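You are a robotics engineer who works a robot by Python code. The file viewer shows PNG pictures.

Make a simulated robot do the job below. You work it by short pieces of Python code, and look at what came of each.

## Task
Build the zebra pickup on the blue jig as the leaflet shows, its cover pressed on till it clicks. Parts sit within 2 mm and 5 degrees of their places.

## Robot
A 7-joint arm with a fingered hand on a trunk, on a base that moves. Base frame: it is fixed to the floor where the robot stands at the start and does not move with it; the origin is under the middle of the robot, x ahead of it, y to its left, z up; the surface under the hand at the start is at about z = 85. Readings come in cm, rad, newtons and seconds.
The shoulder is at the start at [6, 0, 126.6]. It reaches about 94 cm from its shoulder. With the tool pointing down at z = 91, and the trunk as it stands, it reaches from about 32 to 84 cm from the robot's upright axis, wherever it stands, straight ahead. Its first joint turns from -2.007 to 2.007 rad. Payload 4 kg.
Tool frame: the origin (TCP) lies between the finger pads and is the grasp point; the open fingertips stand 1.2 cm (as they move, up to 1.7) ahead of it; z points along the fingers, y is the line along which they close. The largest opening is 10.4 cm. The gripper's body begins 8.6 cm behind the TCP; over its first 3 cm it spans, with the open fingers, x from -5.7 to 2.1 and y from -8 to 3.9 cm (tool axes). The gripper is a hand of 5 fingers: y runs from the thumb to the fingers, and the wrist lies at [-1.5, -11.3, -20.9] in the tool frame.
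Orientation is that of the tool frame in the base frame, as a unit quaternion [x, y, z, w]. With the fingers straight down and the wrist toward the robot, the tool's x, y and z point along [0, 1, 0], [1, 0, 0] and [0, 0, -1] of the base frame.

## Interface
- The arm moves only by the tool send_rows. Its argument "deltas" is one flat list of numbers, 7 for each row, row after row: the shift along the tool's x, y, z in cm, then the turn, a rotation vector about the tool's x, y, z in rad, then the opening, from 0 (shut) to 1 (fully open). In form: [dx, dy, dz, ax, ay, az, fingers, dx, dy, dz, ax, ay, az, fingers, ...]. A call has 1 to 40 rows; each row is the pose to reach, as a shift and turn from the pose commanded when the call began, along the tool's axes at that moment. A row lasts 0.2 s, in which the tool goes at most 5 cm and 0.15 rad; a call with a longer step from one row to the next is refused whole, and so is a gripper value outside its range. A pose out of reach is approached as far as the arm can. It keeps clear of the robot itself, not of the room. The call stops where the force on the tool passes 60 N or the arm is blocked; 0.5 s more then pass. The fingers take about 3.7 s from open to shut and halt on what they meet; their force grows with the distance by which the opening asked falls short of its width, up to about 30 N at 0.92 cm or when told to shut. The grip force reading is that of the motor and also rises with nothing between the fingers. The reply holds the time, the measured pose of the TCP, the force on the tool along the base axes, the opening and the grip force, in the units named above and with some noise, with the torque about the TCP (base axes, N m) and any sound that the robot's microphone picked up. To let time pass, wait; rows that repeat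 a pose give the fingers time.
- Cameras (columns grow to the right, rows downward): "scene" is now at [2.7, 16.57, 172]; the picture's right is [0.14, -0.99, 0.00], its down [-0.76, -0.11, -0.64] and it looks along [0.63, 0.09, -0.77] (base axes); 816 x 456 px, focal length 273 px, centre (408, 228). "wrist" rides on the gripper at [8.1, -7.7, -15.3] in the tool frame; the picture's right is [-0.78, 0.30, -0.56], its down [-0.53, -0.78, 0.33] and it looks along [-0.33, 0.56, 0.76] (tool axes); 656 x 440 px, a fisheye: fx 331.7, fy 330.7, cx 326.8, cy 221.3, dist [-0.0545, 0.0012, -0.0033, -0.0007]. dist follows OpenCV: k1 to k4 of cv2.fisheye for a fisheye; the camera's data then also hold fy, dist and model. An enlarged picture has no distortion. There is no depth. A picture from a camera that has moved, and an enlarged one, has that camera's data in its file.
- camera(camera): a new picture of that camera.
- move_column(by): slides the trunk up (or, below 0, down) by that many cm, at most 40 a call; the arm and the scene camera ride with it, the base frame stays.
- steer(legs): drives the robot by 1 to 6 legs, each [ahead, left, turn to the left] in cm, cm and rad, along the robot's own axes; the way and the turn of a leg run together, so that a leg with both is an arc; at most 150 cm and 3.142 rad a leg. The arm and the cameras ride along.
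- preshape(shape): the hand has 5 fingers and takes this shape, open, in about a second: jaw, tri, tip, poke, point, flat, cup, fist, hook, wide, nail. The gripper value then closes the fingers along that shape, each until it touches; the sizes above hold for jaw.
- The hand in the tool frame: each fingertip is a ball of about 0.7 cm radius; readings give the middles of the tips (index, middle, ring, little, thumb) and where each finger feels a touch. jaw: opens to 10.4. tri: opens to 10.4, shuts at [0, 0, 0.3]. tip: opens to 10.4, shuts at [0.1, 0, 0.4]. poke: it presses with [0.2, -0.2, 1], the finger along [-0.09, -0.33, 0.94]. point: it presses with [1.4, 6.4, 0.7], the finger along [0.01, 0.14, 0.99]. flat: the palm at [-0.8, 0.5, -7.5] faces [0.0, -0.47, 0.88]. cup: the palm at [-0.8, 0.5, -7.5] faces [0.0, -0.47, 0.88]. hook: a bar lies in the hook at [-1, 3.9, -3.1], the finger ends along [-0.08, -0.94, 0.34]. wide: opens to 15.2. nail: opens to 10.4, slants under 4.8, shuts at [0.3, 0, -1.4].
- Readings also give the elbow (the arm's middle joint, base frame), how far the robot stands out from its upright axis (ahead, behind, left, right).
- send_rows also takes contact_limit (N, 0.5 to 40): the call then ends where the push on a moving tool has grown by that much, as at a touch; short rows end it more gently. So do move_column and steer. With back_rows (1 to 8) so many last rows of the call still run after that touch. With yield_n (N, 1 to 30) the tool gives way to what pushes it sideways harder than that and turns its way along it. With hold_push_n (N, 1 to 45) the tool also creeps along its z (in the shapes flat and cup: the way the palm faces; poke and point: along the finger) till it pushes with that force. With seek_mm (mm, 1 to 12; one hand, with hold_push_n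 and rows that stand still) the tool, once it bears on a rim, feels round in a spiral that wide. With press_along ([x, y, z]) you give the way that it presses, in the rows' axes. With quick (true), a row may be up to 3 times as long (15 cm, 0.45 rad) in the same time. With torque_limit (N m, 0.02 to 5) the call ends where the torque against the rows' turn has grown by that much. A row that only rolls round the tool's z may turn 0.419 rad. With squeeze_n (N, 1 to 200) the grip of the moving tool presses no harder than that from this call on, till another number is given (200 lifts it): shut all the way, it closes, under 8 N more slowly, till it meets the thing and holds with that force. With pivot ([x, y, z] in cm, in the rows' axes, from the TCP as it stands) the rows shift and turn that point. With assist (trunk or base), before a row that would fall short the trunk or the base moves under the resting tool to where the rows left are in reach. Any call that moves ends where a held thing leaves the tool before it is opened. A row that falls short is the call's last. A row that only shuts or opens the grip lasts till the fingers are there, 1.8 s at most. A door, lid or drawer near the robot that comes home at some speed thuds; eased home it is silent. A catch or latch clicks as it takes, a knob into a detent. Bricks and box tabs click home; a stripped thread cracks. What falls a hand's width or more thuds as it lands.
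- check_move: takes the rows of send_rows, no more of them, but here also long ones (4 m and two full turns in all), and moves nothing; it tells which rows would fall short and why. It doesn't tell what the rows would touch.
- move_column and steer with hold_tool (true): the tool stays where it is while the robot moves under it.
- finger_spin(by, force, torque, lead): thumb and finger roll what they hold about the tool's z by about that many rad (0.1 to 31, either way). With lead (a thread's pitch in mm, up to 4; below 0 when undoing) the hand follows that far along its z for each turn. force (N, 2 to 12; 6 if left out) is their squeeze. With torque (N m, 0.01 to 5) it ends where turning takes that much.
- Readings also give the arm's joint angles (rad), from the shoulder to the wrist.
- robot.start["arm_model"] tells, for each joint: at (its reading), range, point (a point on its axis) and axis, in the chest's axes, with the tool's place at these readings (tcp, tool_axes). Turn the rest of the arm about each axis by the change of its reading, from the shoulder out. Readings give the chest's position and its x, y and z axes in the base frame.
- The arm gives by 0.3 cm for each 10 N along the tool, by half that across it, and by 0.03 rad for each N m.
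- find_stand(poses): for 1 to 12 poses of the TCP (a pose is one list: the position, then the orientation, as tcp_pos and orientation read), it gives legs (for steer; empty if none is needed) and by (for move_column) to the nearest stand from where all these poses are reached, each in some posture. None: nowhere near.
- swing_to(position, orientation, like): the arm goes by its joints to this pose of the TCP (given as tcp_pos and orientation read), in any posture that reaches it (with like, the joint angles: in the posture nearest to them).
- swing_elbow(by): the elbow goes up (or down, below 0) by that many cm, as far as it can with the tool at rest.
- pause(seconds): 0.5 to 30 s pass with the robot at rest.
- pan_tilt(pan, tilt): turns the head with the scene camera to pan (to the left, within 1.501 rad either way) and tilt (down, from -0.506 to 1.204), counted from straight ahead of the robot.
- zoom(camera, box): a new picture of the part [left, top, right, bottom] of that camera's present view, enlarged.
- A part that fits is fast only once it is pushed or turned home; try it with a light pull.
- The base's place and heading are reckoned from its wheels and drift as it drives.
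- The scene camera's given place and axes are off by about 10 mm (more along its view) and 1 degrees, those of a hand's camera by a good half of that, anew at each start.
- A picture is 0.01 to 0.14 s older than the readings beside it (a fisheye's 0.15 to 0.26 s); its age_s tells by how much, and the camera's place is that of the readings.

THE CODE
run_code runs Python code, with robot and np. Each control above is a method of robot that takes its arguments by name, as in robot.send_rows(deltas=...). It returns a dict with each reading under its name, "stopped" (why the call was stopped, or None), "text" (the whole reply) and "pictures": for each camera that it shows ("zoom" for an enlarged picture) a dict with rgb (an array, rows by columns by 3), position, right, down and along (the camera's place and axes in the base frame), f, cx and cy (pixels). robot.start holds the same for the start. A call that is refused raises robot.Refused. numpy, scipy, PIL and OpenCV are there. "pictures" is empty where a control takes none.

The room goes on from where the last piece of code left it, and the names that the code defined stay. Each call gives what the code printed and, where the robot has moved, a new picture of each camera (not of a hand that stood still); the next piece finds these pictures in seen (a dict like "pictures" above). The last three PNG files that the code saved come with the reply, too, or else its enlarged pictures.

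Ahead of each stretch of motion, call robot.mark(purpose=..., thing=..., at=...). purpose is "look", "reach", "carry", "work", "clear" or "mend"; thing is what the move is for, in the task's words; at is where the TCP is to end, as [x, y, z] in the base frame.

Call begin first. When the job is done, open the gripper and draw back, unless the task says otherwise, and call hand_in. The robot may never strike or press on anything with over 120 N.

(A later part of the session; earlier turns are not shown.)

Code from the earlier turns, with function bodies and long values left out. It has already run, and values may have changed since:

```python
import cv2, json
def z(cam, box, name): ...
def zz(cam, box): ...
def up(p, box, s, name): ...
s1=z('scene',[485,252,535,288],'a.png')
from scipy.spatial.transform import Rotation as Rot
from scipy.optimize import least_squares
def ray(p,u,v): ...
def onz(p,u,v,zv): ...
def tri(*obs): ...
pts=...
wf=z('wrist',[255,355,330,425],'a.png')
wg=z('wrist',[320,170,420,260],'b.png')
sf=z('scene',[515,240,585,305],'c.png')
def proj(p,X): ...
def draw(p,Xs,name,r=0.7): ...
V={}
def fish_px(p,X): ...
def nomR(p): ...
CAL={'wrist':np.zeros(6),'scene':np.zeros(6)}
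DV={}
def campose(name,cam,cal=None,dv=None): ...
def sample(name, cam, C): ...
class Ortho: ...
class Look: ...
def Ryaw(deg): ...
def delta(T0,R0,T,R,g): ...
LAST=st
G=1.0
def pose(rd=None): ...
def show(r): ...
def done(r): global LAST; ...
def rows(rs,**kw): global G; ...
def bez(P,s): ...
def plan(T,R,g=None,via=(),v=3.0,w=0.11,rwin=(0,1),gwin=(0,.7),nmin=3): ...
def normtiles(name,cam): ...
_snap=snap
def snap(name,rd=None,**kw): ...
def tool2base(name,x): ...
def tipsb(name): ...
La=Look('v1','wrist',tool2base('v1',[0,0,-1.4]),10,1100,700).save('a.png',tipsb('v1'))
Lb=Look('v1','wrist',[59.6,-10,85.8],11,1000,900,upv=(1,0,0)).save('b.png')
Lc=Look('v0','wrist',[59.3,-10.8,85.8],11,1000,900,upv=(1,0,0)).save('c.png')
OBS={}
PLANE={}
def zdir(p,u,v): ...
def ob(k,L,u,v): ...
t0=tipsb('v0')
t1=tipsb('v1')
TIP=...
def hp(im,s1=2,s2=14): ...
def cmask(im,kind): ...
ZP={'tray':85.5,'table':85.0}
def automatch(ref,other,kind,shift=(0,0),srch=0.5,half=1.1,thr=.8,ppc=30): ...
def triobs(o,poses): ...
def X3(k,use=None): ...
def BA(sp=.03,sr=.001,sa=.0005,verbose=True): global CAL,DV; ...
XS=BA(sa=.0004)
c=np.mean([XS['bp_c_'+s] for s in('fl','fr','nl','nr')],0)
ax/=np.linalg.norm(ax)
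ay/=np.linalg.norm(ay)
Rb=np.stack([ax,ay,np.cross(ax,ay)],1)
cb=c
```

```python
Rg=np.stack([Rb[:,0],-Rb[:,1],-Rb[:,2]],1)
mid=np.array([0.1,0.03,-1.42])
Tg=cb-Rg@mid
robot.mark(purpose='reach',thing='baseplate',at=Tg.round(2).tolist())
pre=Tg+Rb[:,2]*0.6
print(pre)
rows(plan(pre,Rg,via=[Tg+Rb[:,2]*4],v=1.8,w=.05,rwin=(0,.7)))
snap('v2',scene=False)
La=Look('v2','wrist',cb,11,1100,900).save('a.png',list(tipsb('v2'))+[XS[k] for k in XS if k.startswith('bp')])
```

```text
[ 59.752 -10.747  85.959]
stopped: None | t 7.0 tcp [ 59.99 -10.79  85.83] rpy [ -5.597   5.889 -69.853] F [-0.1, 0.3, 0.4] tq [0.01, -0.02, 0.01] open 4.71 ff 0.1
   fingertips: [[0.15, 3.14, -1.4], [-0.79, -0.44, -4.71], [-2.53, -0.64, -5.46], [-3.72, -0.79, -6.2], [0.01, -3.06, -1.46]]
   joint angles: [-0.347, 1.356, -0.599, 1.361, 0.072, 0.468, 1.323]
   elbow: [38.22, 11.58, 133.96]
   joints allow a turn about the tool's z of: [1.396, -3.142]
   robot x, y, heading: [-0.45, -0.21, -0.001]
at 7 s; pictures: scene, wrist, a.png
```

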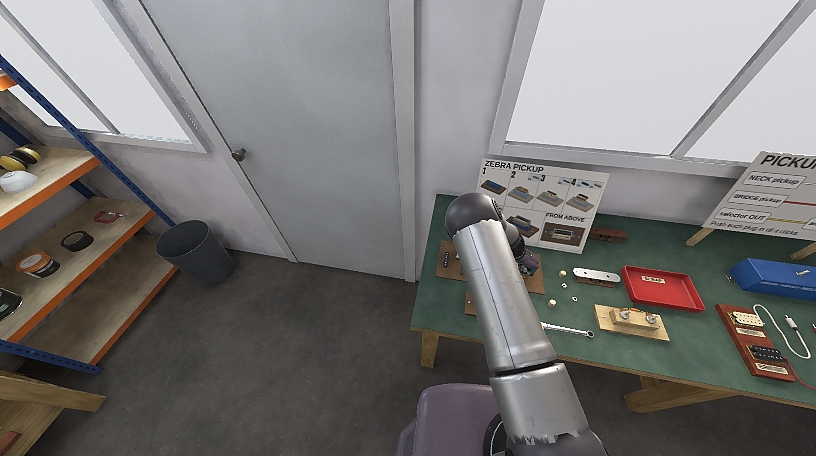

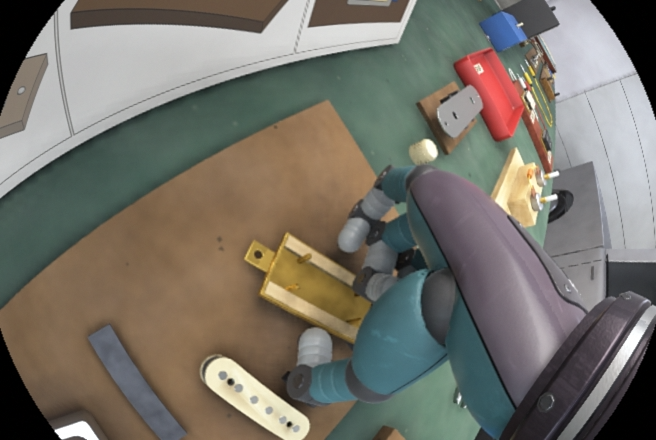

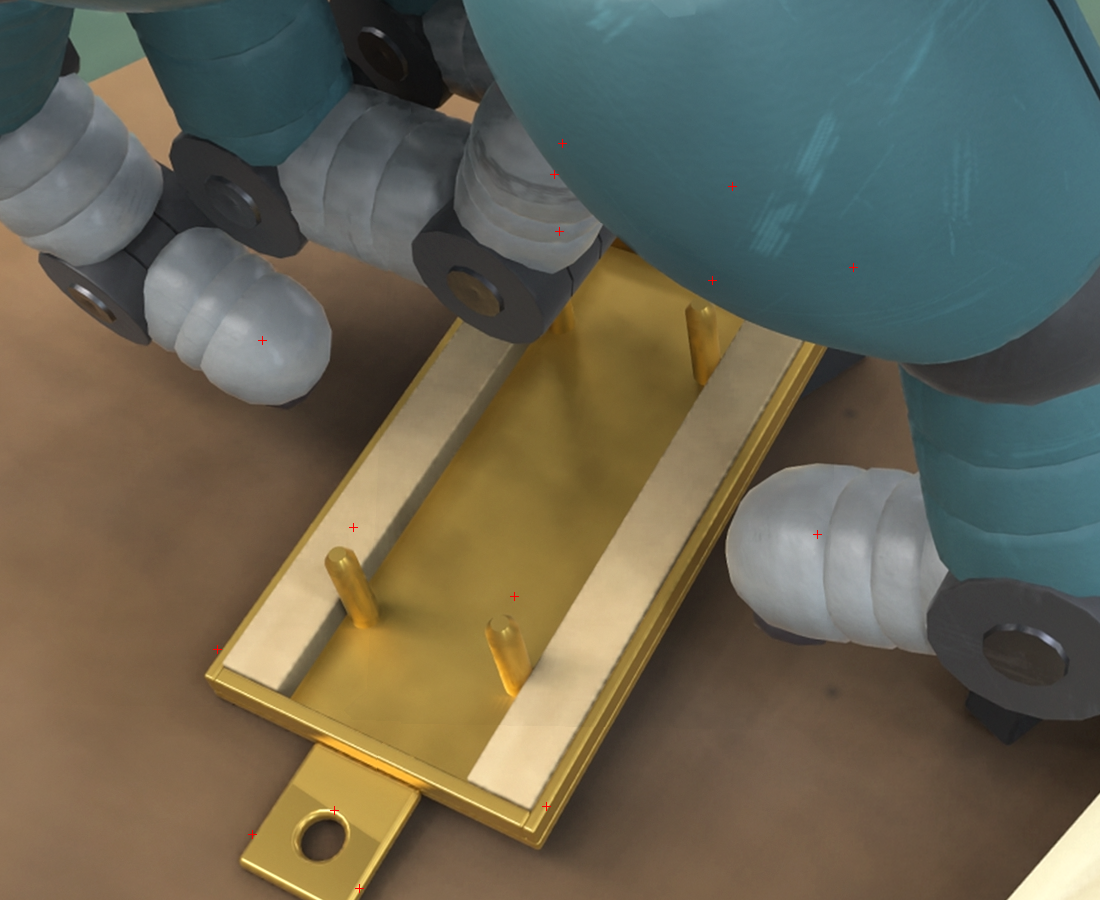

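```python
print(LAST['pictures'].keys())
for nm,p in [('reply',LAST['pictures'].get('wrist')),('full',V['v2']['wrist']['full']),('tile0',V['v2']['wrist']['tiles'][0]),('tileN',V['v2']['wrist']['tiles'][-1]),('seen',seen['wrist'])]:
    if p: print(nm,p['position'],p['along'].round(4).tolist(),p['age_s'])
for n in V:
    T,R=pose(V[n]['rd']);p=V[n]['wrist']['full'];print(n,R.T@(p['position']-T),(R.T@p['along']).round(4).tolist(),V[n]['rd']['chest position'],V[n]['rd']['chest axes'][2])
for k,a in [('bp_hole_far',(321,835)),('bp_c_fl',(536,830)),('bp_c_fr',(205,674)),('bp_p_fl',(502,622)),('bp_p_fr',(340,553)),('bp_p_nl',(703,307)),('bp_e_fr',(239,858)),('sp2',(848,413)),('sp1',(831,691))]:
    if k!='sp2': ob(k,La,*a)
print(automatch(('v2','wrist'),('v1','wrist'),'tray'),automatch(('v2','wrist'),('v0','wrist'),'tray'),automatch(('v2','wrist'),('v1','wrist'),'table'))
def resect(vc,pairs):
    def f(x):
        o,R=campose(*vc,None,{vc:x});r=[]
        for X,d in pairs:
            e=(X-o)@R;r.append(e/np.linalg.norm(e)-d)
        return np.ravel(r)/.0004
    s=least_squares(f,np.zeros(6),loss='soft_l1');s=least_squares(f,s.x,loss='cauchy');print(vc,'shift',s.x[:3],'rot',np.degrees(s.x[3:]),'n',len(pairs),'med mrad',np.median(np.linalg.norm(s.fun.reshape(-1,3),axis=1))*.4);return s.x
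pairs=[]
for k,o in OBS.items():
    if ('v2','wrist') in o:
        if k in PLANE:
            vc=[q for q in o if q[0]!='v2'][0];O,R=campose(*vc);d=R@o[vc];X=O+d*(ZP[PLANE[k]]-O[2])/d[2]
        else: X=XS[k]
        pairs.append((X,o[('v2','wrist')]))
x=resect(('v2','wrist'),pairs)
```

```text
dict_keys([])
full [ 66.89  -1.66 100.94] [-0.2164, -0.5901, -0.7778] 0.234
tile0 [ 66.89  -1.66 100.94] [-0.2164, -0.5901, -0.7778] 0.234
tileN [ 66.89  -1.66 100.94] [-0.2164, -0.5901, -0.7778] 0.234
seen [ 66.89  -1.66 100.94] [-0.2164, -0.5901, -0.7778] 0.234
v0 [  8.098  -7.782 -15.39 ] [-0.334, 0.5563, 0.7609] [0.1, 0.03, 126.68] [0.0009, 0.0003, 1.0]
v1 [  8.138  -7.788 -15.314] [-0.3339, 0.5568, 0.7606] [0.29, 0.18, 126.71] [0.0019, 0.0009, 1.0]
v2 [  8.173  -7.712 -15.265] [-0.3338, 0.5567, 0.7607] [0.31, 0.17, 126.71] [0.0021, 0.0009, 1.0]
30 25 7
('v2', 'wrist') shift [-0.238 -0.037  0.234] rot [ 0.068 -0.11   0.095] n 70 med mrad 0.9698211362313542
at 7 s; pictures: none, as the robot has not moved
```

```python
def mount():
    ms=[];Rs=[]
    for n in V:
        if 'wrist' in V[n]:
            T,R=pose(V[n]['rd']);p=V[n]['wrist']['full'];ms.append(R.T@(p['position']-T));Rs.append(R.T@nomR(p))
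    return np.mean(ms,0),Rot.from_matrix(Rs).mean().as_matrix()
MM,RM=mount()
def toolnom(n):
    p=V[n]['wrist']['full'];R=nomR(p)@RM.T;return p['position']-R@MM,R
def tooltrue(n):
    o,Rc=campose(n,'wrist');c=CAL['wrist'];R=Rc@Rot.from_rotvec(-c[3:]).as_matrix()@RM.T
    return o-R@(MM+RM@c[:3]),R
def tipsnom(n):
    T,R=toolnom(n);return np.array(V[n]['rd']['fingertips'])@R.T+T
def tool2base(n,x):
    T,R=tooltrue(n);return np.array(x,float)@R.T+T
t0=tipsnom('v0');t1=tipsnom('v1')
TIP=[(a,b,c,P,e) for (a,b,c,_,e),P in zip(TIP,[t1[0],t1[4],t0[0],t0[1],t0[2],t0[4],t0[4],t0[1]])]
DV[('v2','wrist')]=x
XS=BA(sp=.15,sr=.003,sa=.0004)
def bpframe():
    c=np.mean([XS['bp_c_'+s] for s in('fl','fr','nl','nr')],0)
    ax=XS['bp_c_fl']+XS['bp_c_fr']-XS['bp_c_nl']-XS['bp_c_nr'];ax/=np.linalg.norm(ax)
    ay=XS['bp_c_fl']-XS['bp_c_fr']+XS['bp_c_nl']-XS['bp_c_nr'];ay-=ax*(ax@ay);ay/=np.linalg.norm(ay)
    return c,np.stack([ax,ay,np.cross(ax,ay)],1)
cb,Rb=bpframe();print(cb,Rb)
for k in XS:
    if k.startswith('bp'): print(k,(XS[k]-cb)@Rb)
for n in V: print(n,tooltrue(n)[0],toolnom(n)[0])
print('tips in plate frame',(tipsb('v2')[[0,4]]-cb)@Rb,tipsb('v2')[[0,4]])
```

```text
wrist [ 0.559 -0.395  0.775] [ 0.48  -0.405  0.073] sd [0.045 0.073 0.127] [0.179 0.121 0.212]
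scene [-0.64  -0.644  1.167] [ 0.311 -1.526  0.003] {'tray': 85.65504935601079, 'table': 85.04403591107047} [0.15  0.152]
('v0', 'scene') [0.01  0.012 0.001] [ 0.027 -0.003  0.022] n 243 med mrad 0.22
('v0', 'wrist') [-0.002 -0.04  -0.003] [-0.014 -0.024  0.001] n 297 med mrad 0.14
('v1', 'wrist') [ 0.123  0.047 -0.089] [ 0.053 -0.037 -0.087] n 149 med mrad 0.12
('v2', 'wrist') [-0.076  0.012  0.091] [ 0.006 -0.035  0.07 ] n 70 med mrad 0.21
tips [0.086 0.054 0.068 0.057 0.043 0.115 0.083 0.127]
[ 60.055 -10.771  86.624] [[ 0.928 -0.348  0.132]
 [ 0.359  0.93  -0.071]
 [-0.098  0.113  0.989]]
bp_hole_far [ 4.152 -0.018 -0.287]
bp_hole_near [-4.143  0.004 -0.28 ]
bp_c_fl [3.34  1.855 0.015]
bp_c_fr [ 3.334 -1.855 -0.015]
bp_c_nl [-3.329  1.816 -0.015]
bp_c_nr [-3.345 -1.816  0.015]
bp_p_fl [2.006 0.905 0.878]
bp_p_fr [ 1.996 -0.875  0.865]
bp_p_nl [-1.983  0.927  0.849]
bp_p_nr [-1.987 -0.86   0.854]
bp_e_fl [ 4.679  0.595 -0.287]
bp_e_fr [ 4.674 -0.591 -0.293]
v0 [ 43.837  -8.023 110.197] [ 43.832  -7.98  110.195]
v1 [ 59.5   -10.884  94.225] [ 59.381 -10.951  94.325]
v2 [ 59.98  -10.812  85.848] [ 60.037 -10.818  85.762]
tips in plate frame [[ 0.116 -3.227  0.659]
 [ 0.018  2.975  0.654]] [[ 61.374 -13.778  86.898]
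 [ 59.122  -8.042  87.605]]
at 7 s; pictures: none, as the robot has not moved
```

```python
robot.mark(purpose='reach',thing='baseplate',at=[59.8,-10.7,85.2])
r=rows([[-.05,-.09,.25,0,0,0,G],[-.07,-.12,.45,0,0,0,G],[-.07,-.12,.6,0,0,0,G],[-.07,-.12,.7,0,0,0,G],[-.07,-.12,.78,0,0,0,G]],contact_limit=2.5)
r=rows([[0,0,0,0,0,0,0]],squeeze_n=8)
snap('v3',scene=False,around=[cb,cb+Rb[:,0]*5,cb-Rb[:,1]*3,cb+Rb[:,1]*3])
La=Look('v3','wrist',cb,11,1100,900).save('a.png',list(tipsb('v3')))
```

```text
stopped: stopped in row 5: the force on the tool changed by as much as was asked; the commanded pose now lies on the row's line, as far along as the tool got | t 8.7 tcp [ 59.68 -10.58  85.32] rpy [ -5.617   5.776 -69.849] F [-0.7, -0.8, 1.6] tq [-0.03, -0.01, -0.01] open 4.72 ff 0.2
   fingertips: [[0.15, 3.14, -1.4], [-0.79, -0.44, -4.71], [-2.53, -0.64, -5.46], [-3.72, -0.79, -6.2], [0.01, -3.06, -1.46]]
   touch: [[0.43, 2.75, -0.65], -, -, -, -]
   joint angles: [-0.354, 1.367, -0.6, 1.367, 0.075, 0.456, 1.33]
   elbow: [37.99, 12.01, 133.63]
   joints allow a turn about the tool's z of: [1.571, -3.316]
   robot x, y, heading: [-0.45, -0.21, -0.001]
   stopped in row 5: the force on the tool changed by as much as was asked; the commanded pose now lies on the row's line, as far along as the tool got
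stopped: None | t 10.3 tcp [ 59.59 -10.64  85.44] rpy [ -5.597   5.889 -69.853] F [-0.2, 1.2, 2.2] tq [0.0, 0.01, -0.04] open 3.14 ff 8.1
   mean force: [0.07, -0.07, 1.18]
   fingertips: [[0.2, 2.14, -1.41], [-0.9, -0.43, -5.44], [-2.49, -0.67, -6.0], [-3.65, -0.81, -6.74], [0.09, -2.43, -1.48]]
   touch: [[0.23, 1.71, -1.41], -, -, -, [0.01, -1.93, -1.02]]
   joint angles: [-0.353, 1.365, -0.599, 1.367, 0.075, 0.457, 1.33]
   elbow: [37.99, 12.01, 133.63]
   joints allow a turn about the tool's z of: [1.571, -3.316]
   robot x, y, heading: [-0.45, -0.21, -0.001]
at 10 s; pictures: scene, wrist, a.png
```

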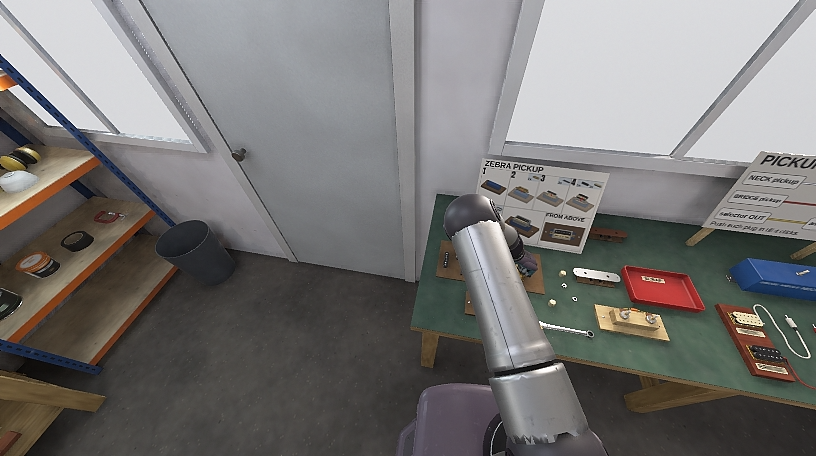

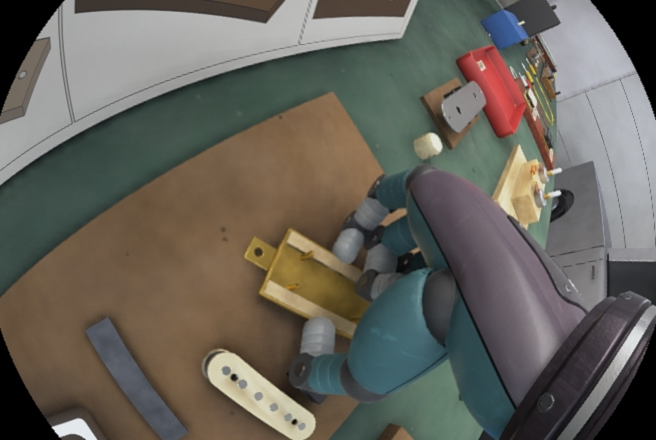

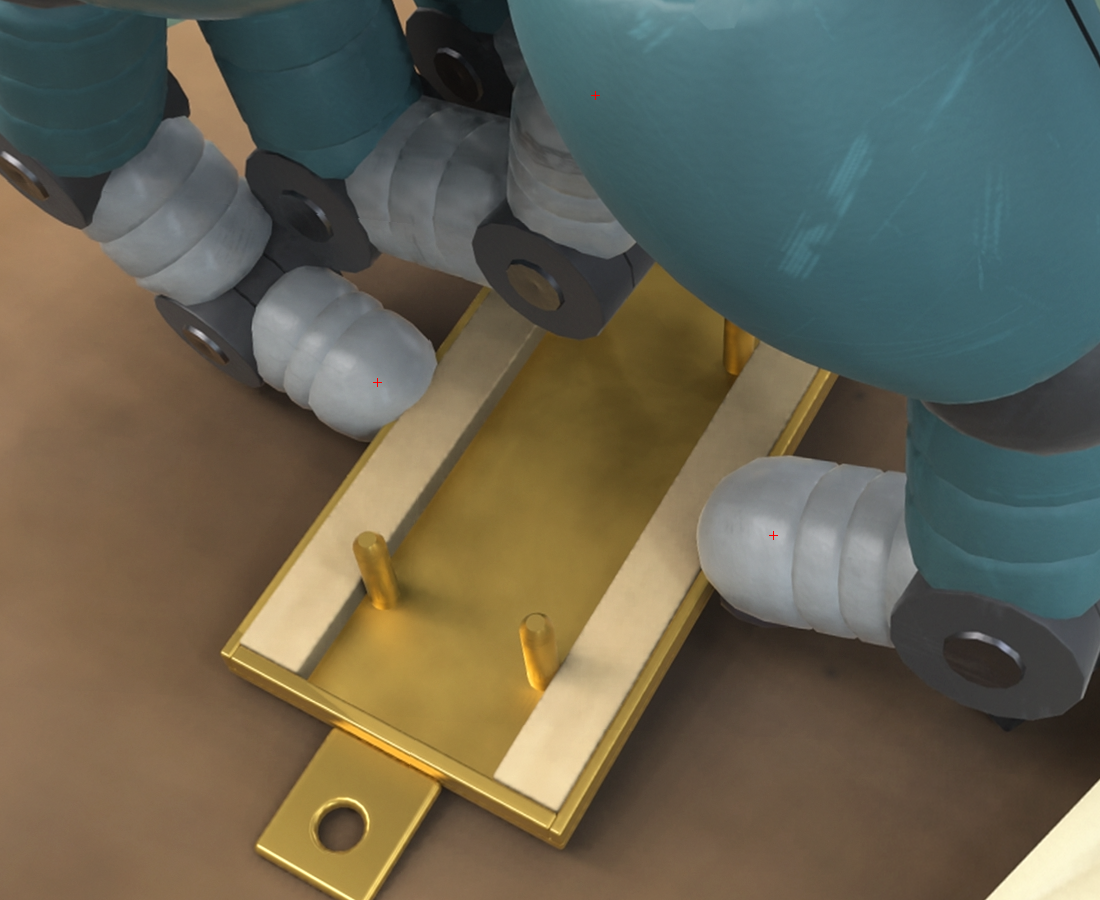

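```python
BP={'hf':(4.145,0,-.285),'hn':(-4.145,0,-.285),'cfl':(3.335,1.83,0),'cfr':(3.335,-1.83,0),'cnl':(-3.335,1.83,0),'cnr':(-3.335,-1.83,0),
'pfl':(1.99,.89,.86),'pfr':(1.99,-.88,.86),'pnl':(-1.99,.89,.86),'pnr':(-1.99,-.88,.86),'efl':(4.675,.593,-.29),'efr':(4.675,-.593,-.29)}
def rect(a,b,zv): return np.array([[a,b,zv],[a,-b,zv],[-a,-b,zv],[-a,b,zv],[a,b,zv]])
def circ(c,r): 
    t=np.linspace(0,2*np.pi,25);return np.array(c)+np.stack([r*np.cos(t),r*np.sin(t),0*t],1)
BPL=[rect(3.335,1.83,0),rect(4.675,.593,-.29),circ(BP['hf'],.25),circ(BP['hn'],.25)]+[np.array([[x,y,-.29],[x,y,.86]]) for x in(-1.99,1.99) for y in(-.885,.885)]
def pnp(obs,c0,R0,lines=(),level=None):
    # obs: (Look, model point, (u,v)); lines: (Look, A, B, (u,v))
    def f(x):
        R=Rot.from_rotvec(x[3:]).as_matrix()@R0;c=c0+x[:3];r=[]
        for L,P,uv in obs: r+=list(L.px(c+R@np.array(P,float))-uv)
        for L,A,B,uv in lines:
            a=L.px(c+R@np.array(A,float));b=L.px(c+R@np.array(B,float));n=np.array([b[1]-a[1],a[0]-b[0]]);r.append((np.array(uv)-a)@n/np.linalg.norm(n))
        if level: r+=level(c,R)
        return np.array(r)
    s=least_squares(f,np.zeros(6));sd=np.sqrt(np.diag(np.linalg.pinv(s.jac.T@s.jac)))*1.5
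    print('pnp res',s.fun.round(1),'sd',sd[:3],np.degrees(sd[3:]))
    return c0+s.x[:3],Rot.from_rotvec(s.x[3:]).as_matrix()@R0
def intool(n,c,R):
    T,Rt=tooltrue(n);return Rt.T@(c-T),Rt.T@R
FL=np.diag([1.,-1,-1])
c3,R3=pnp([(La,BP[k],uv) for k,uv in [('hf',(339,825)),('cfl',(560,832)),('cfr',(221,654)),('pfl',(537,622)),('pfr',(369,539)),('efr',(256,847))]],cb,Rb,
  lines=[(La,BP['cfl'],BP['cnl'],(829,371)),(La,BP['cfr'],BP['cnr'],(483,288))])
ct,Rt=intool('v3',c3,R3);print(c3,R3,ct,np.degrees(Rot.from_matrix(Rt@FL).as_rotvec()))
print('tips in plate',(tipsb('v3')[[0,4]]-c3)@R3)
La.save('a.png',lines=[c3+l@R3.T for l in BPL]);
for k in XS:
    if k.startswith('jig'): print(k,XS[k])
```

```text
pnp res [ 2.   1.4 -0.2  1.1  0.8 -0.9 -0.4 -0.7  0.3  0.1 -2.  -0.7 -1.1  0.4] sd [0.013 0.031 0.071] [0.444 0.767 0.24 ]
[ 60.051 -10.522  86.702] [[ 0.919 -0.378  0.112]
 [ 0.376  0.926  0.037]
 [-0.118  0.008  0.993]] [ 0.209 -0.2   -1.451] [-5.636 -1.35  -1.449]
tips in plate [[-0.064 -2.324 -0.271]
 [-0.066  2.219  0.246]]
jigpinL [45.376  3.305 89.198]
jigpinR [45.048 -5.029 89.191]
jig_fl [46.782  3.832 88.424]
jig_fr [46.35  -5.667 88.517]
jig_nl [43.989  3.947 88.583]
jig_nr [43.703 -5.608 88.457]
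at 10 s; pictures: a.png
```

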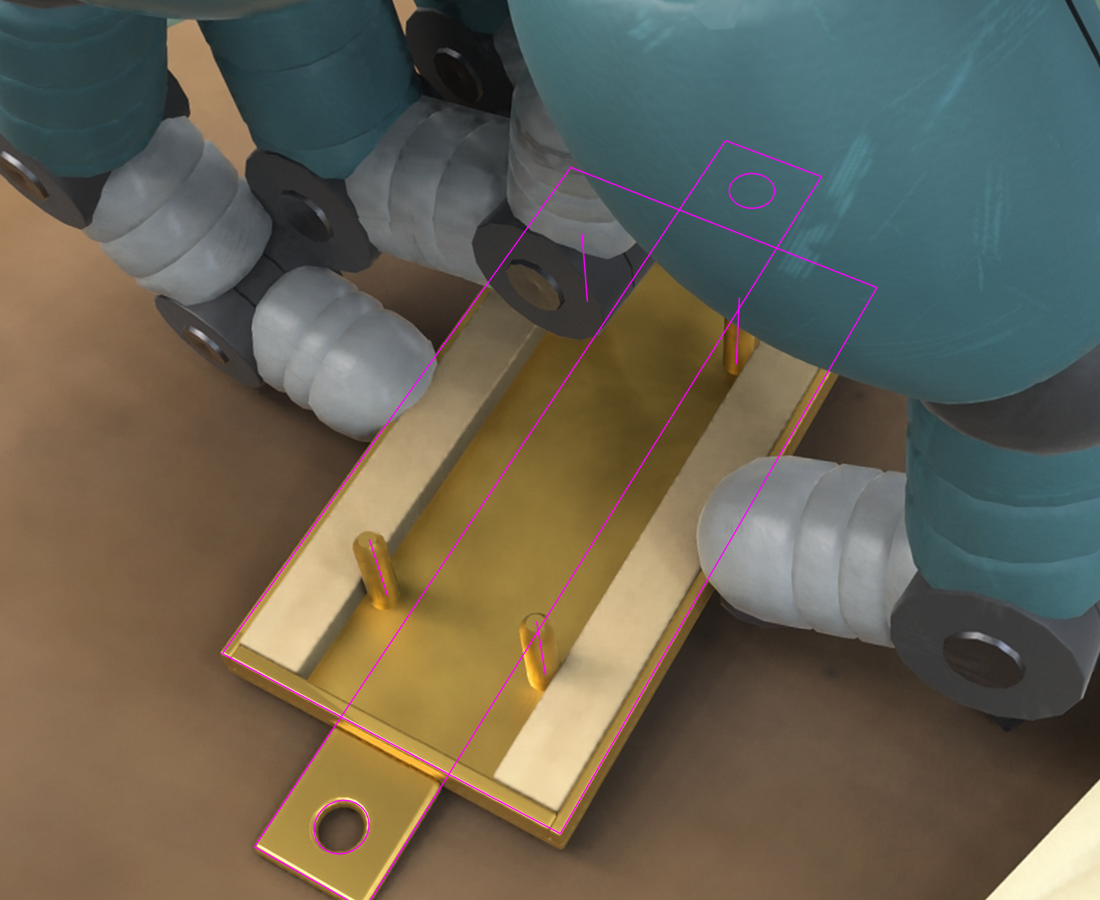

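```python
Rz=lambda d:Rot.from_euler('z',d,degrees=True).as_matrix()
cj=np.array([45.21,-.86,88.92]);Rj=Rz(87.75)
def toolfor(c,R,ct,Rt):
    Rr=R@Rt.T;return c-Rr@ct,Rr
Tt,Rtt=toolfor(cj+[0,0,2.0],Rj,ct,Rt)
robot.mark(purpose='carry',thing='baseplate',at=(Tt-[0,0,2]).round(2).tolist())
def rel(ds,g=None,**kw):
    R=pose()[1];return rows([list(R.T@np.array(d,float))+[0,0,0,G if g is None else g] for d in ds],**kw)
rel([[0,0,.3],[0,0,1.0],[0,0,1.8],[-.1,.1,2.6],[-.2,.2,3.0]])
snap('v4',scene=False)
La=Look('v4','wrist',tool2base('v4',ct),11,1100,900)
T,R=tooltrue('v4');La.save('a.png',lines=[T+(ct+l@Rt.T)@R.T for l in BPL]);
```

```text
stopped: None | t 11.8 tcp [ 59.3  -10.53  88.25] rpy [ -5.597   5.889 -69.853] F [-0.5, -0.4, -0.6] tq [-0.04, 0.02, 0.01] open 3.01 ff 8.4
   fingertips: [[0.2, 2.14, -1.41], [-0.9, -0.24, -5.89], [-2.45, -0.5, -6.48], [-3.71, -0.5, -7.04], [0.14, -2.39, -1.44]]
   touch: [[0.22, 1.75, -1.33], -, -, -, [-0.09, -1.94, -0.71]]
   joint angles: [-0.367, 1.293, -0.609, 1.419, 0.066, 0.473, 1.306]
   elbow: [37.58, 12.39, 136.44]
   joints allow a turn about the tool's z of: [1.745, -3.491]
   robot x, y, heading: [-0.45, -0.21, -0.001]
at 12 s; pictures: scene, wrist, a.png
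```

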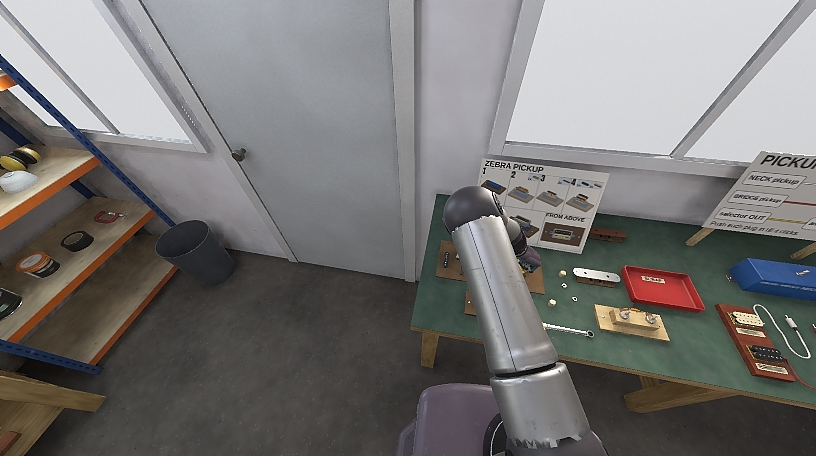

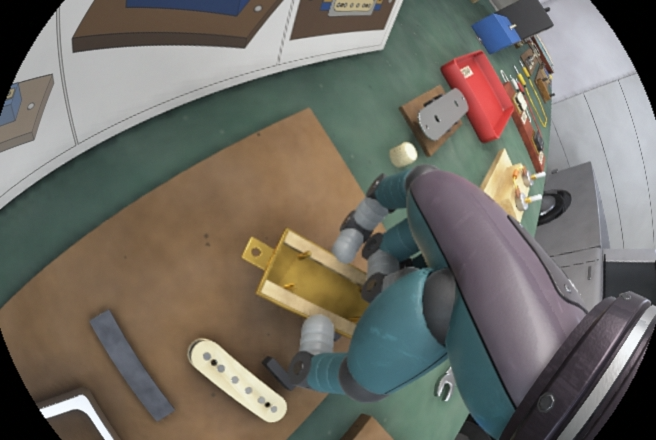

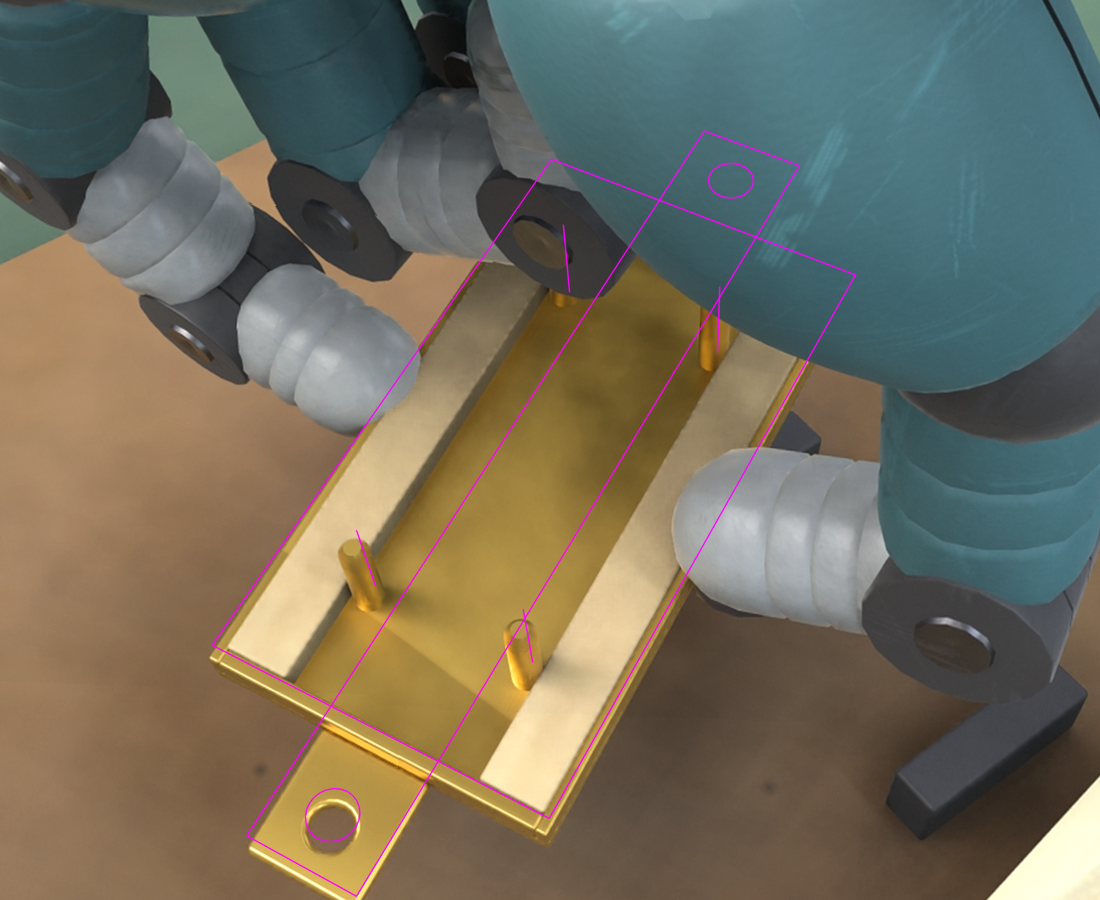

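```python
c4,R4=pnp([(La,BP[k],uv) for k,uv in [('hf',(330,826)),('cfl',(545,832)),('cfr',(209,657)),('pfl',(520,626)),('pfr',(353,546)),('efr',(249,849))]],T+R@ct,R@Rt,
  lines=[(La,BP['cfl'],BP['cnl'],(806,361)),(La,BP['cfr'],BP['cnr'],(477,262))])
ct,Rt=intool('v4',c4,R4);print(ct,np.degrees(Rot.from_matrix(Rt@FL).as_rotvec()))
Tt,Rtt=toolfor(cj+[0,0,1.8],Rj,ct,Rt);print(Tt)
T0=pose()[0]
rs=plan(Tt,Rtt,via=[T0+[-2,1.5,3.5],Tt+[1,-.7,3]],v=2.4,w=.11,rwin=(0,.9));print(len(rs))
rows(rs)
snap('v5')
La=Look('v5','wrist',tool2base('v5',ct)+[0,1,-1],14,1200,1000)
T,R=tooltrue('v5');La.save('a.png',[XS[k] for k in XS if k.startswith('jig')],lines=[T+(ct+l@Rt.T)@R.T for l in BPL]);
Lb=Look('v5','scene',cj,18,1000,700).save('b.png')
```

```text
pnp res [ 1.3  1.   0.4  0.2  1.4  0.3 -0.5  0.2  0.4 -0.5 -2.4 -1.  -0.5 -0.2] sd [0.013 0.031 0.071] [0.466 0.738 0.269]
[ 0.276 -0.176 -1.361] [-6.752 -3.291 -1.412]
[45.21  -1.059 89.334]
18
stopped: stopped in row 13: the held thing left the tool; the commanded pose is now the measured one | t 14.8 tcp [47.1  -2.22 90.87] rpy [  2.047   7.373 -11.257] F [-0.2, 0.4, 0.6] tq [-0.01, -0.01, -0.01] open 1.36 ff 0.0
   fingertips: [[0.27, 1.27, -1.42], [-0.78, -0.53, -4.75], [-2.45, -0.65, -5.63], [-3.61, -0.93, -6.14], [0.21, -1.72, -1.5]]
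   joint angles: [-0.258, 0.97, -0.368, 2.098, -0.415, -0.447, 0.759]
   elbow: [33.8, 7.54, 146.53]
   joints allow a turn about the tool's z of: [3.491, -5.934]
   robot x, y, heading: [-0.45, -0.21, -0.001]
   stopped in row 13: the held thing left the tool; the commanded pose is now the measured one
at 15 s; pictures: scene, wrist, a.png, b.png
```

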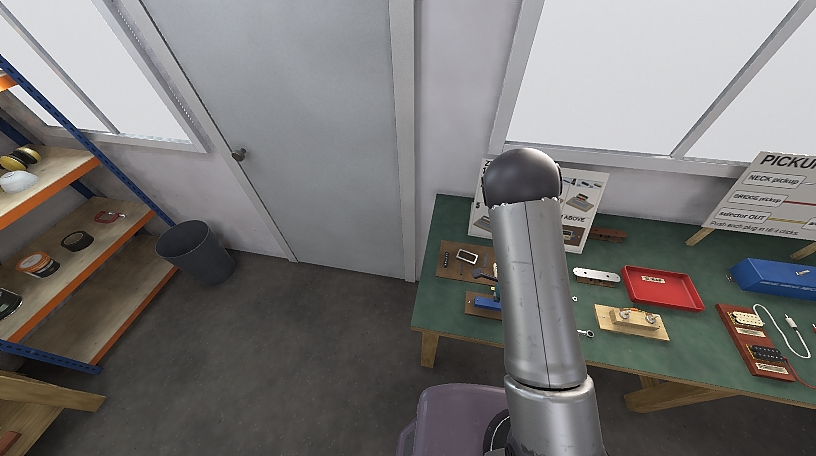

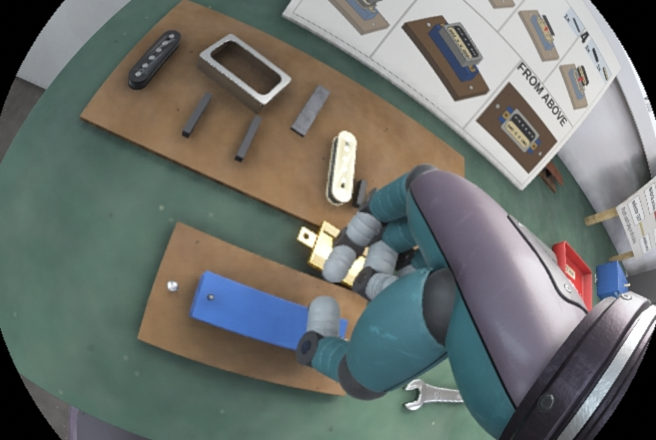

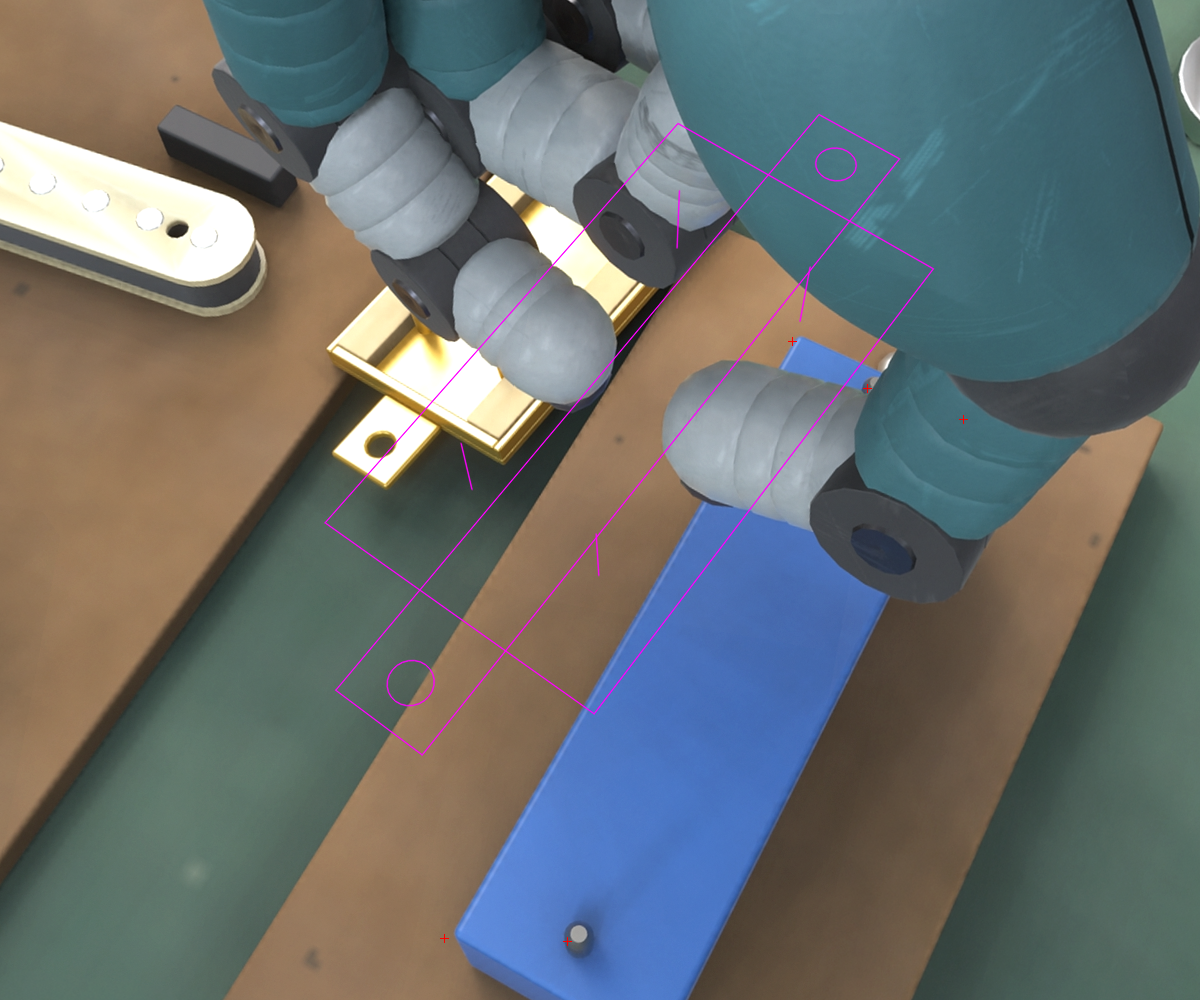

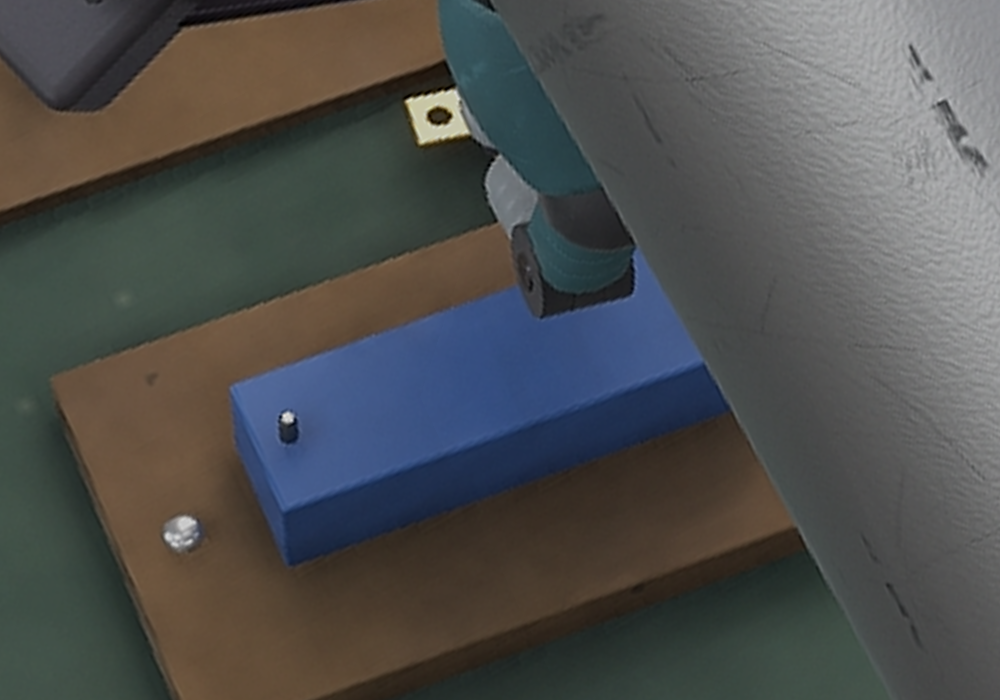

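```python
for k,a in [('jigpinL',(578,933)),('jig_fl',(457,936)),('jig_fr',(800,336)),('brd_nr',(1163,422))]: ob(k,La,*a)
for n in ('v4','v5'):
    for kind in('tray','table'):
        print(n,kind,automatch((n,'wrist'),('v1','wrist'),kind),automatch((n,'wrist'),('v0','wrist'),kind))
XS=BA(sp=.12,sr=.002,sa=.0004)
La=Look('v5','wrist',[51,-4.5,85.8],10,1100,900).save('a.png')
Ortho('v5','wrist',[50,-3,85.6],(24,18),45).save('b.png');
Look('v5','scene',[51,-2,85.8],8,700,500).save('c.png');
```

```text
v4 tray 37 32
v4 table 20 8
v5 tray 26 37
v5 table 3 94
wrist [ 0.554 -0.374  0.803] [ 0.531 -0.393  0.083] sd [0.035 0.061 0.113] [0.139 0.08  0.181]
scene [-0.57  -0.593  1.213] [ 0.339 -1.551 -0.01 ] {'tray': 85.66403497588922, 'table': 85.05206847267293} [0.106 0.108]
('v0', 'scene') [0.006 0.007 0.   ] [ 0.012 -0.002  0.01 ] n 243 med mrad 0.23
('v0', 'wrist') [-0.013 -0.067  0.002] [-0.039 -0.012 -0.009] n 468 med mrad 0.20
('v1', 'wrist') [ 0.134  0.016 -0.056] [ 0.068 -0.019 -0.091] n 235 med mrad 0.20
('v2', 'wrist') [-0.054 -0.026  0.124] [ 0.025 -0.001  0.063] n 70 med mrad 0.22
('v4', 'wrist') [-0.072  0.056 -0.104] [ 0.016 -0.047 -0.007] n 97 med mrad 0.24
('v5', 'wrist') [0.045 0.073 0.013] [-0.028 -0.056  0.034] n 164 med mrad 0.25
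tips [0.087 0.059 0.065 0.06  0.04  0.105 0.077 0.167]
at 15 s; pictures: a.png, b.png, c.png
```

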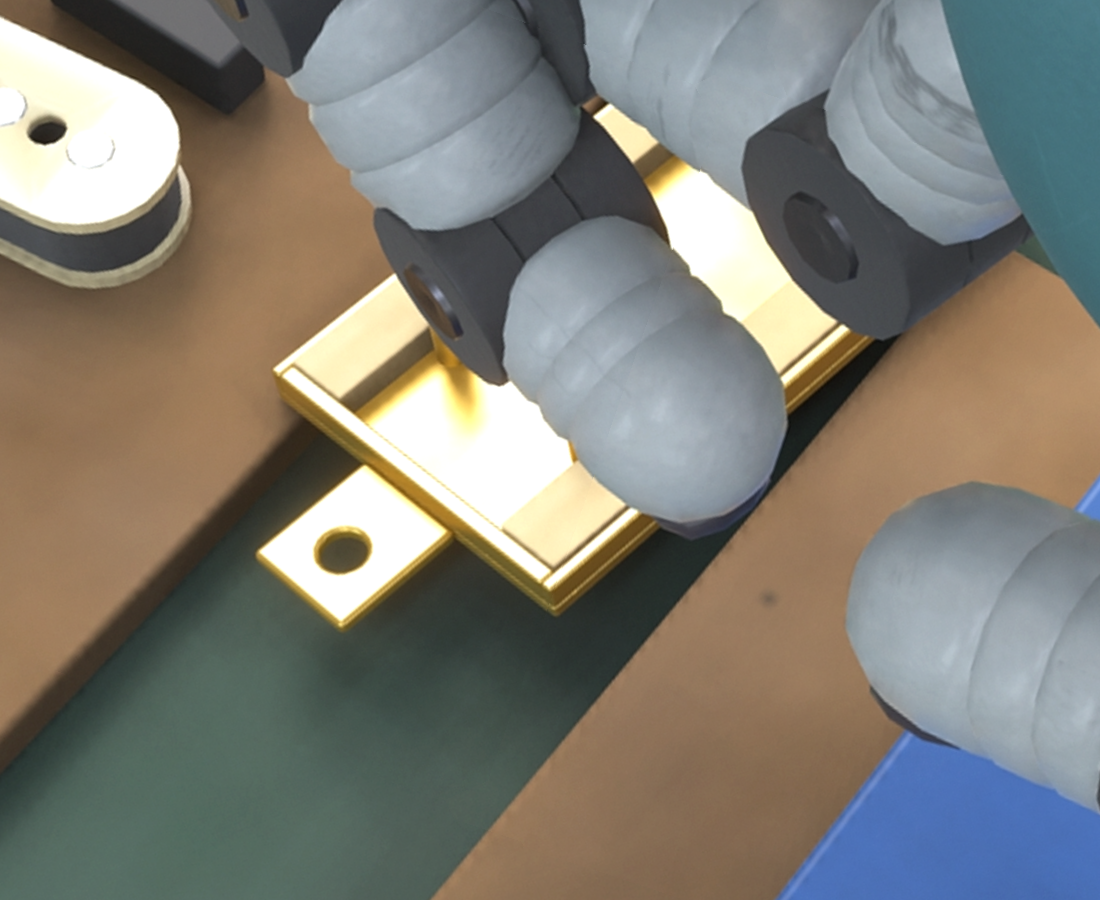

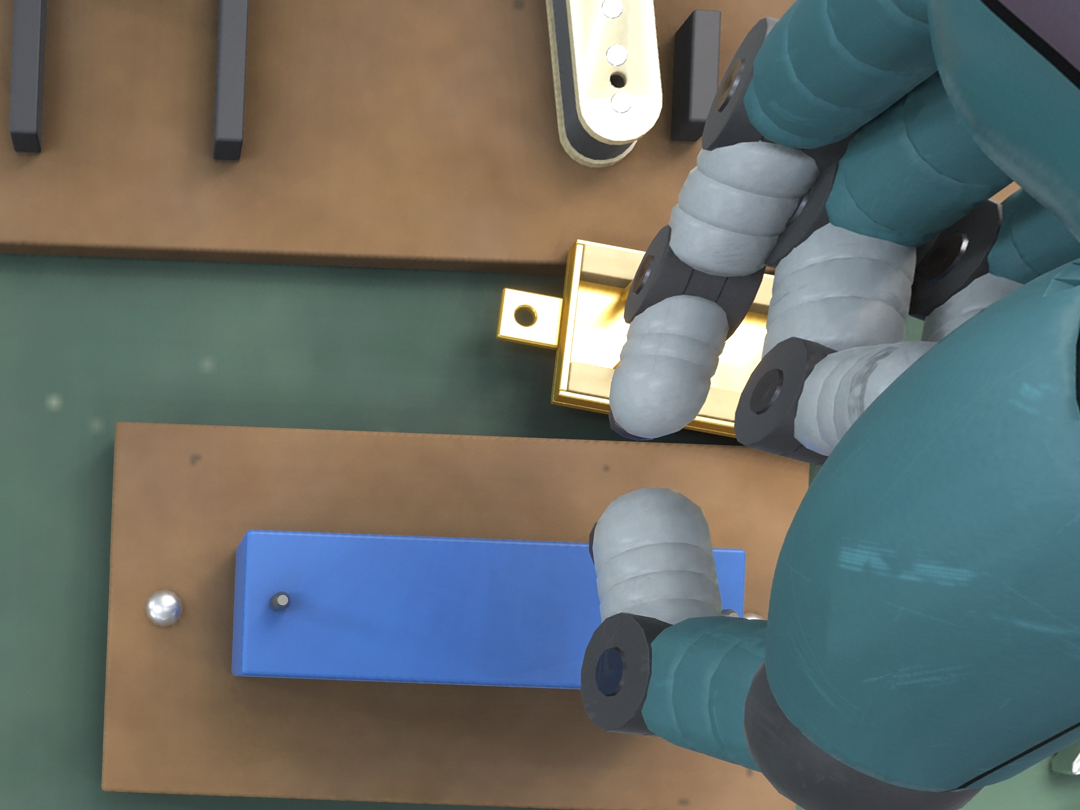

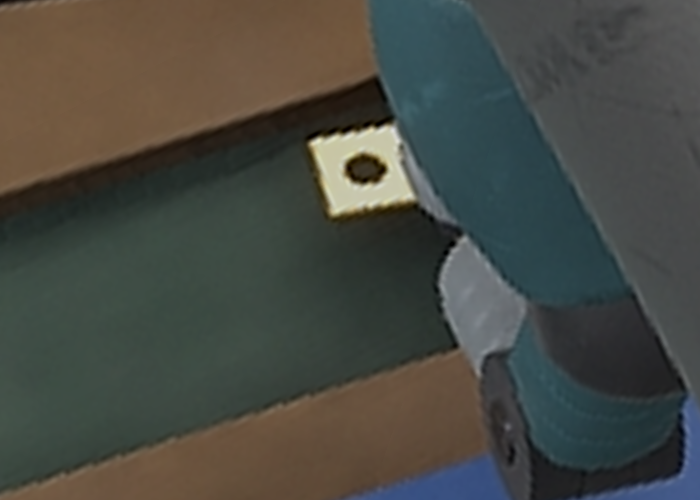

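```python
Ls=Look('v5','scene',[51,-2,85.8],8,700,500)
def locate(n,cam,refs=(('v0','wrist'),('v1','wrist')),extra=()):
    vc=(n,cam);pairs=list(extra);old=set(OBS)
    for ref in refs:
        for kind in('tray','table'): automatch(vc,ref,kind)
    for k in list(OBS):
        o=OBS[k]
        if k in PLANE and vc in o:
            q=[q for q in o if q!=vc][0];O,R=campose(*q);d=R@o[q];pairs.append((O+d*(ZP[PLANE[k]]-O[2])/d[2],o[vc]))
            if k not in old: del OBS[k]
    DV[vc]=resect(vc,pairs)
locate('v5','scene',refs=[('v0','scene')])
obs=[(La,BP[k],uv) for k,uv in [('hf',(343,549)),('cfl',(552,590)),('cfr',(274,371)),('efr',(256,552)),('efl',(341,626))]]+[(Ls,BP['hf'],(365,169))]
ln=[(La,BP['cfl'],BP['cnl'],(848,331)),(La,BP['cfr'],BP['cnr'],(608,104)),(La,BP['cfr'],BP['cnr'],(394,274)),(La,BP['cfl'],BP['cnl'],(640,513))]
c5,R5=pnp(obs,np.array([51,-7,86]),Rz(80),ln);print(c5,R5)
for k in BP: print(k,c5+R5@BP[k])
O5=Ortho('v5','wrist',[50,-3,85.6],(24,18),45)
def o2z(O,u,v,zv):
    X=O.X(u,v);return O.o+(X-O.o)*(zv-O.o[2])/(X[2]-O.o[2])
print({k:XS[k] for k in XS if k.startswith(('brd','jig','screw'))})
print('board far edge',o2z(O5,117,422,86.1),o2z(O5,730,444,86.1),'right edge',o2z(O5,809,470,86.1))
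print('tray near edge',o2z(O5,0,242,85.66),o2z(O5,550,264,85.66))
La.save('a.png',lines=[c5+l@R5.T for l in BPL+[rect(3.335,1.83,-.42)]]);
```

```text
('v5', 'scene') shift [ 0.024 -0.075  0.059] rot [0.057 0.021 0.017] n 118 med mrad 0.20064681881750565
pnp res [ 0.9  1.7 -1.5 -0.  -1.  -1.5 -0.6 -0.5  2.5  0.4 -0.3 -0.3 -0.1  0.9 -0.  -0.7] sd [0.037 0.029 0.094] [0.536 0.528 0.301]
[51.1   -6.574 86.338] [[ 0.178 -0.971  0.157]
 [ 0.984  0.175 -0.034]
 [ 0.005  0.16   0.987]]
hf [51.794 -2.486 86.078]
hn [ 50.316 -10.643  86.035]
cfl [49.917 -2.972 86.649]
cfr [53.472 -3.613 86.062]
cnl [48.727 -9.535 86.615]
cnr [ 52.282 -10.176  86.027]
pfl [50.725 -4.489 87.34 ]
pfr [52.444 -4.799 87.056]
pnl [50.015 -8.405 87.319]
pnr [51.735 -8.715 87.035]
efl [51.312 -1.86  86.171]
efr [52.464 -2.068 85.981]
{'jigpinL': array([45.36 ,  3.235, 89.296]), 'jigpinR': array([45.051, -5.076, 89.206]), 'jig_fl': array([46.725,  3.795, 88.503]), 'jig_fr': array([46.348, -5.71 , 88.572]), 'jig_nl': array([43.993,  3.892, 88.595]), 'jig_nr': array([43.708, -5.655, 88.472]), 'brd_fl': array([49.474,  6.385, 86.141]), 'brd_nl': array([41.533,  6.705, 86.083]), 'brd_nr': array([40.967, -8.247, 86.252]), 'screwL': array([45.466,  5.386, 86.23 ]), 'screwR': array([44.956, -7.218, 86.316])}
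board far edge [49.487  6.383 86.1  ] [49.009 -6.921 86.1  ] right edge [48.445 -8.636 86.1  ]
tray near edge [53.595  8.991 85.66 ] [53.107 -3.197 85.66 ]
at 15 s; pictures: a.png
```

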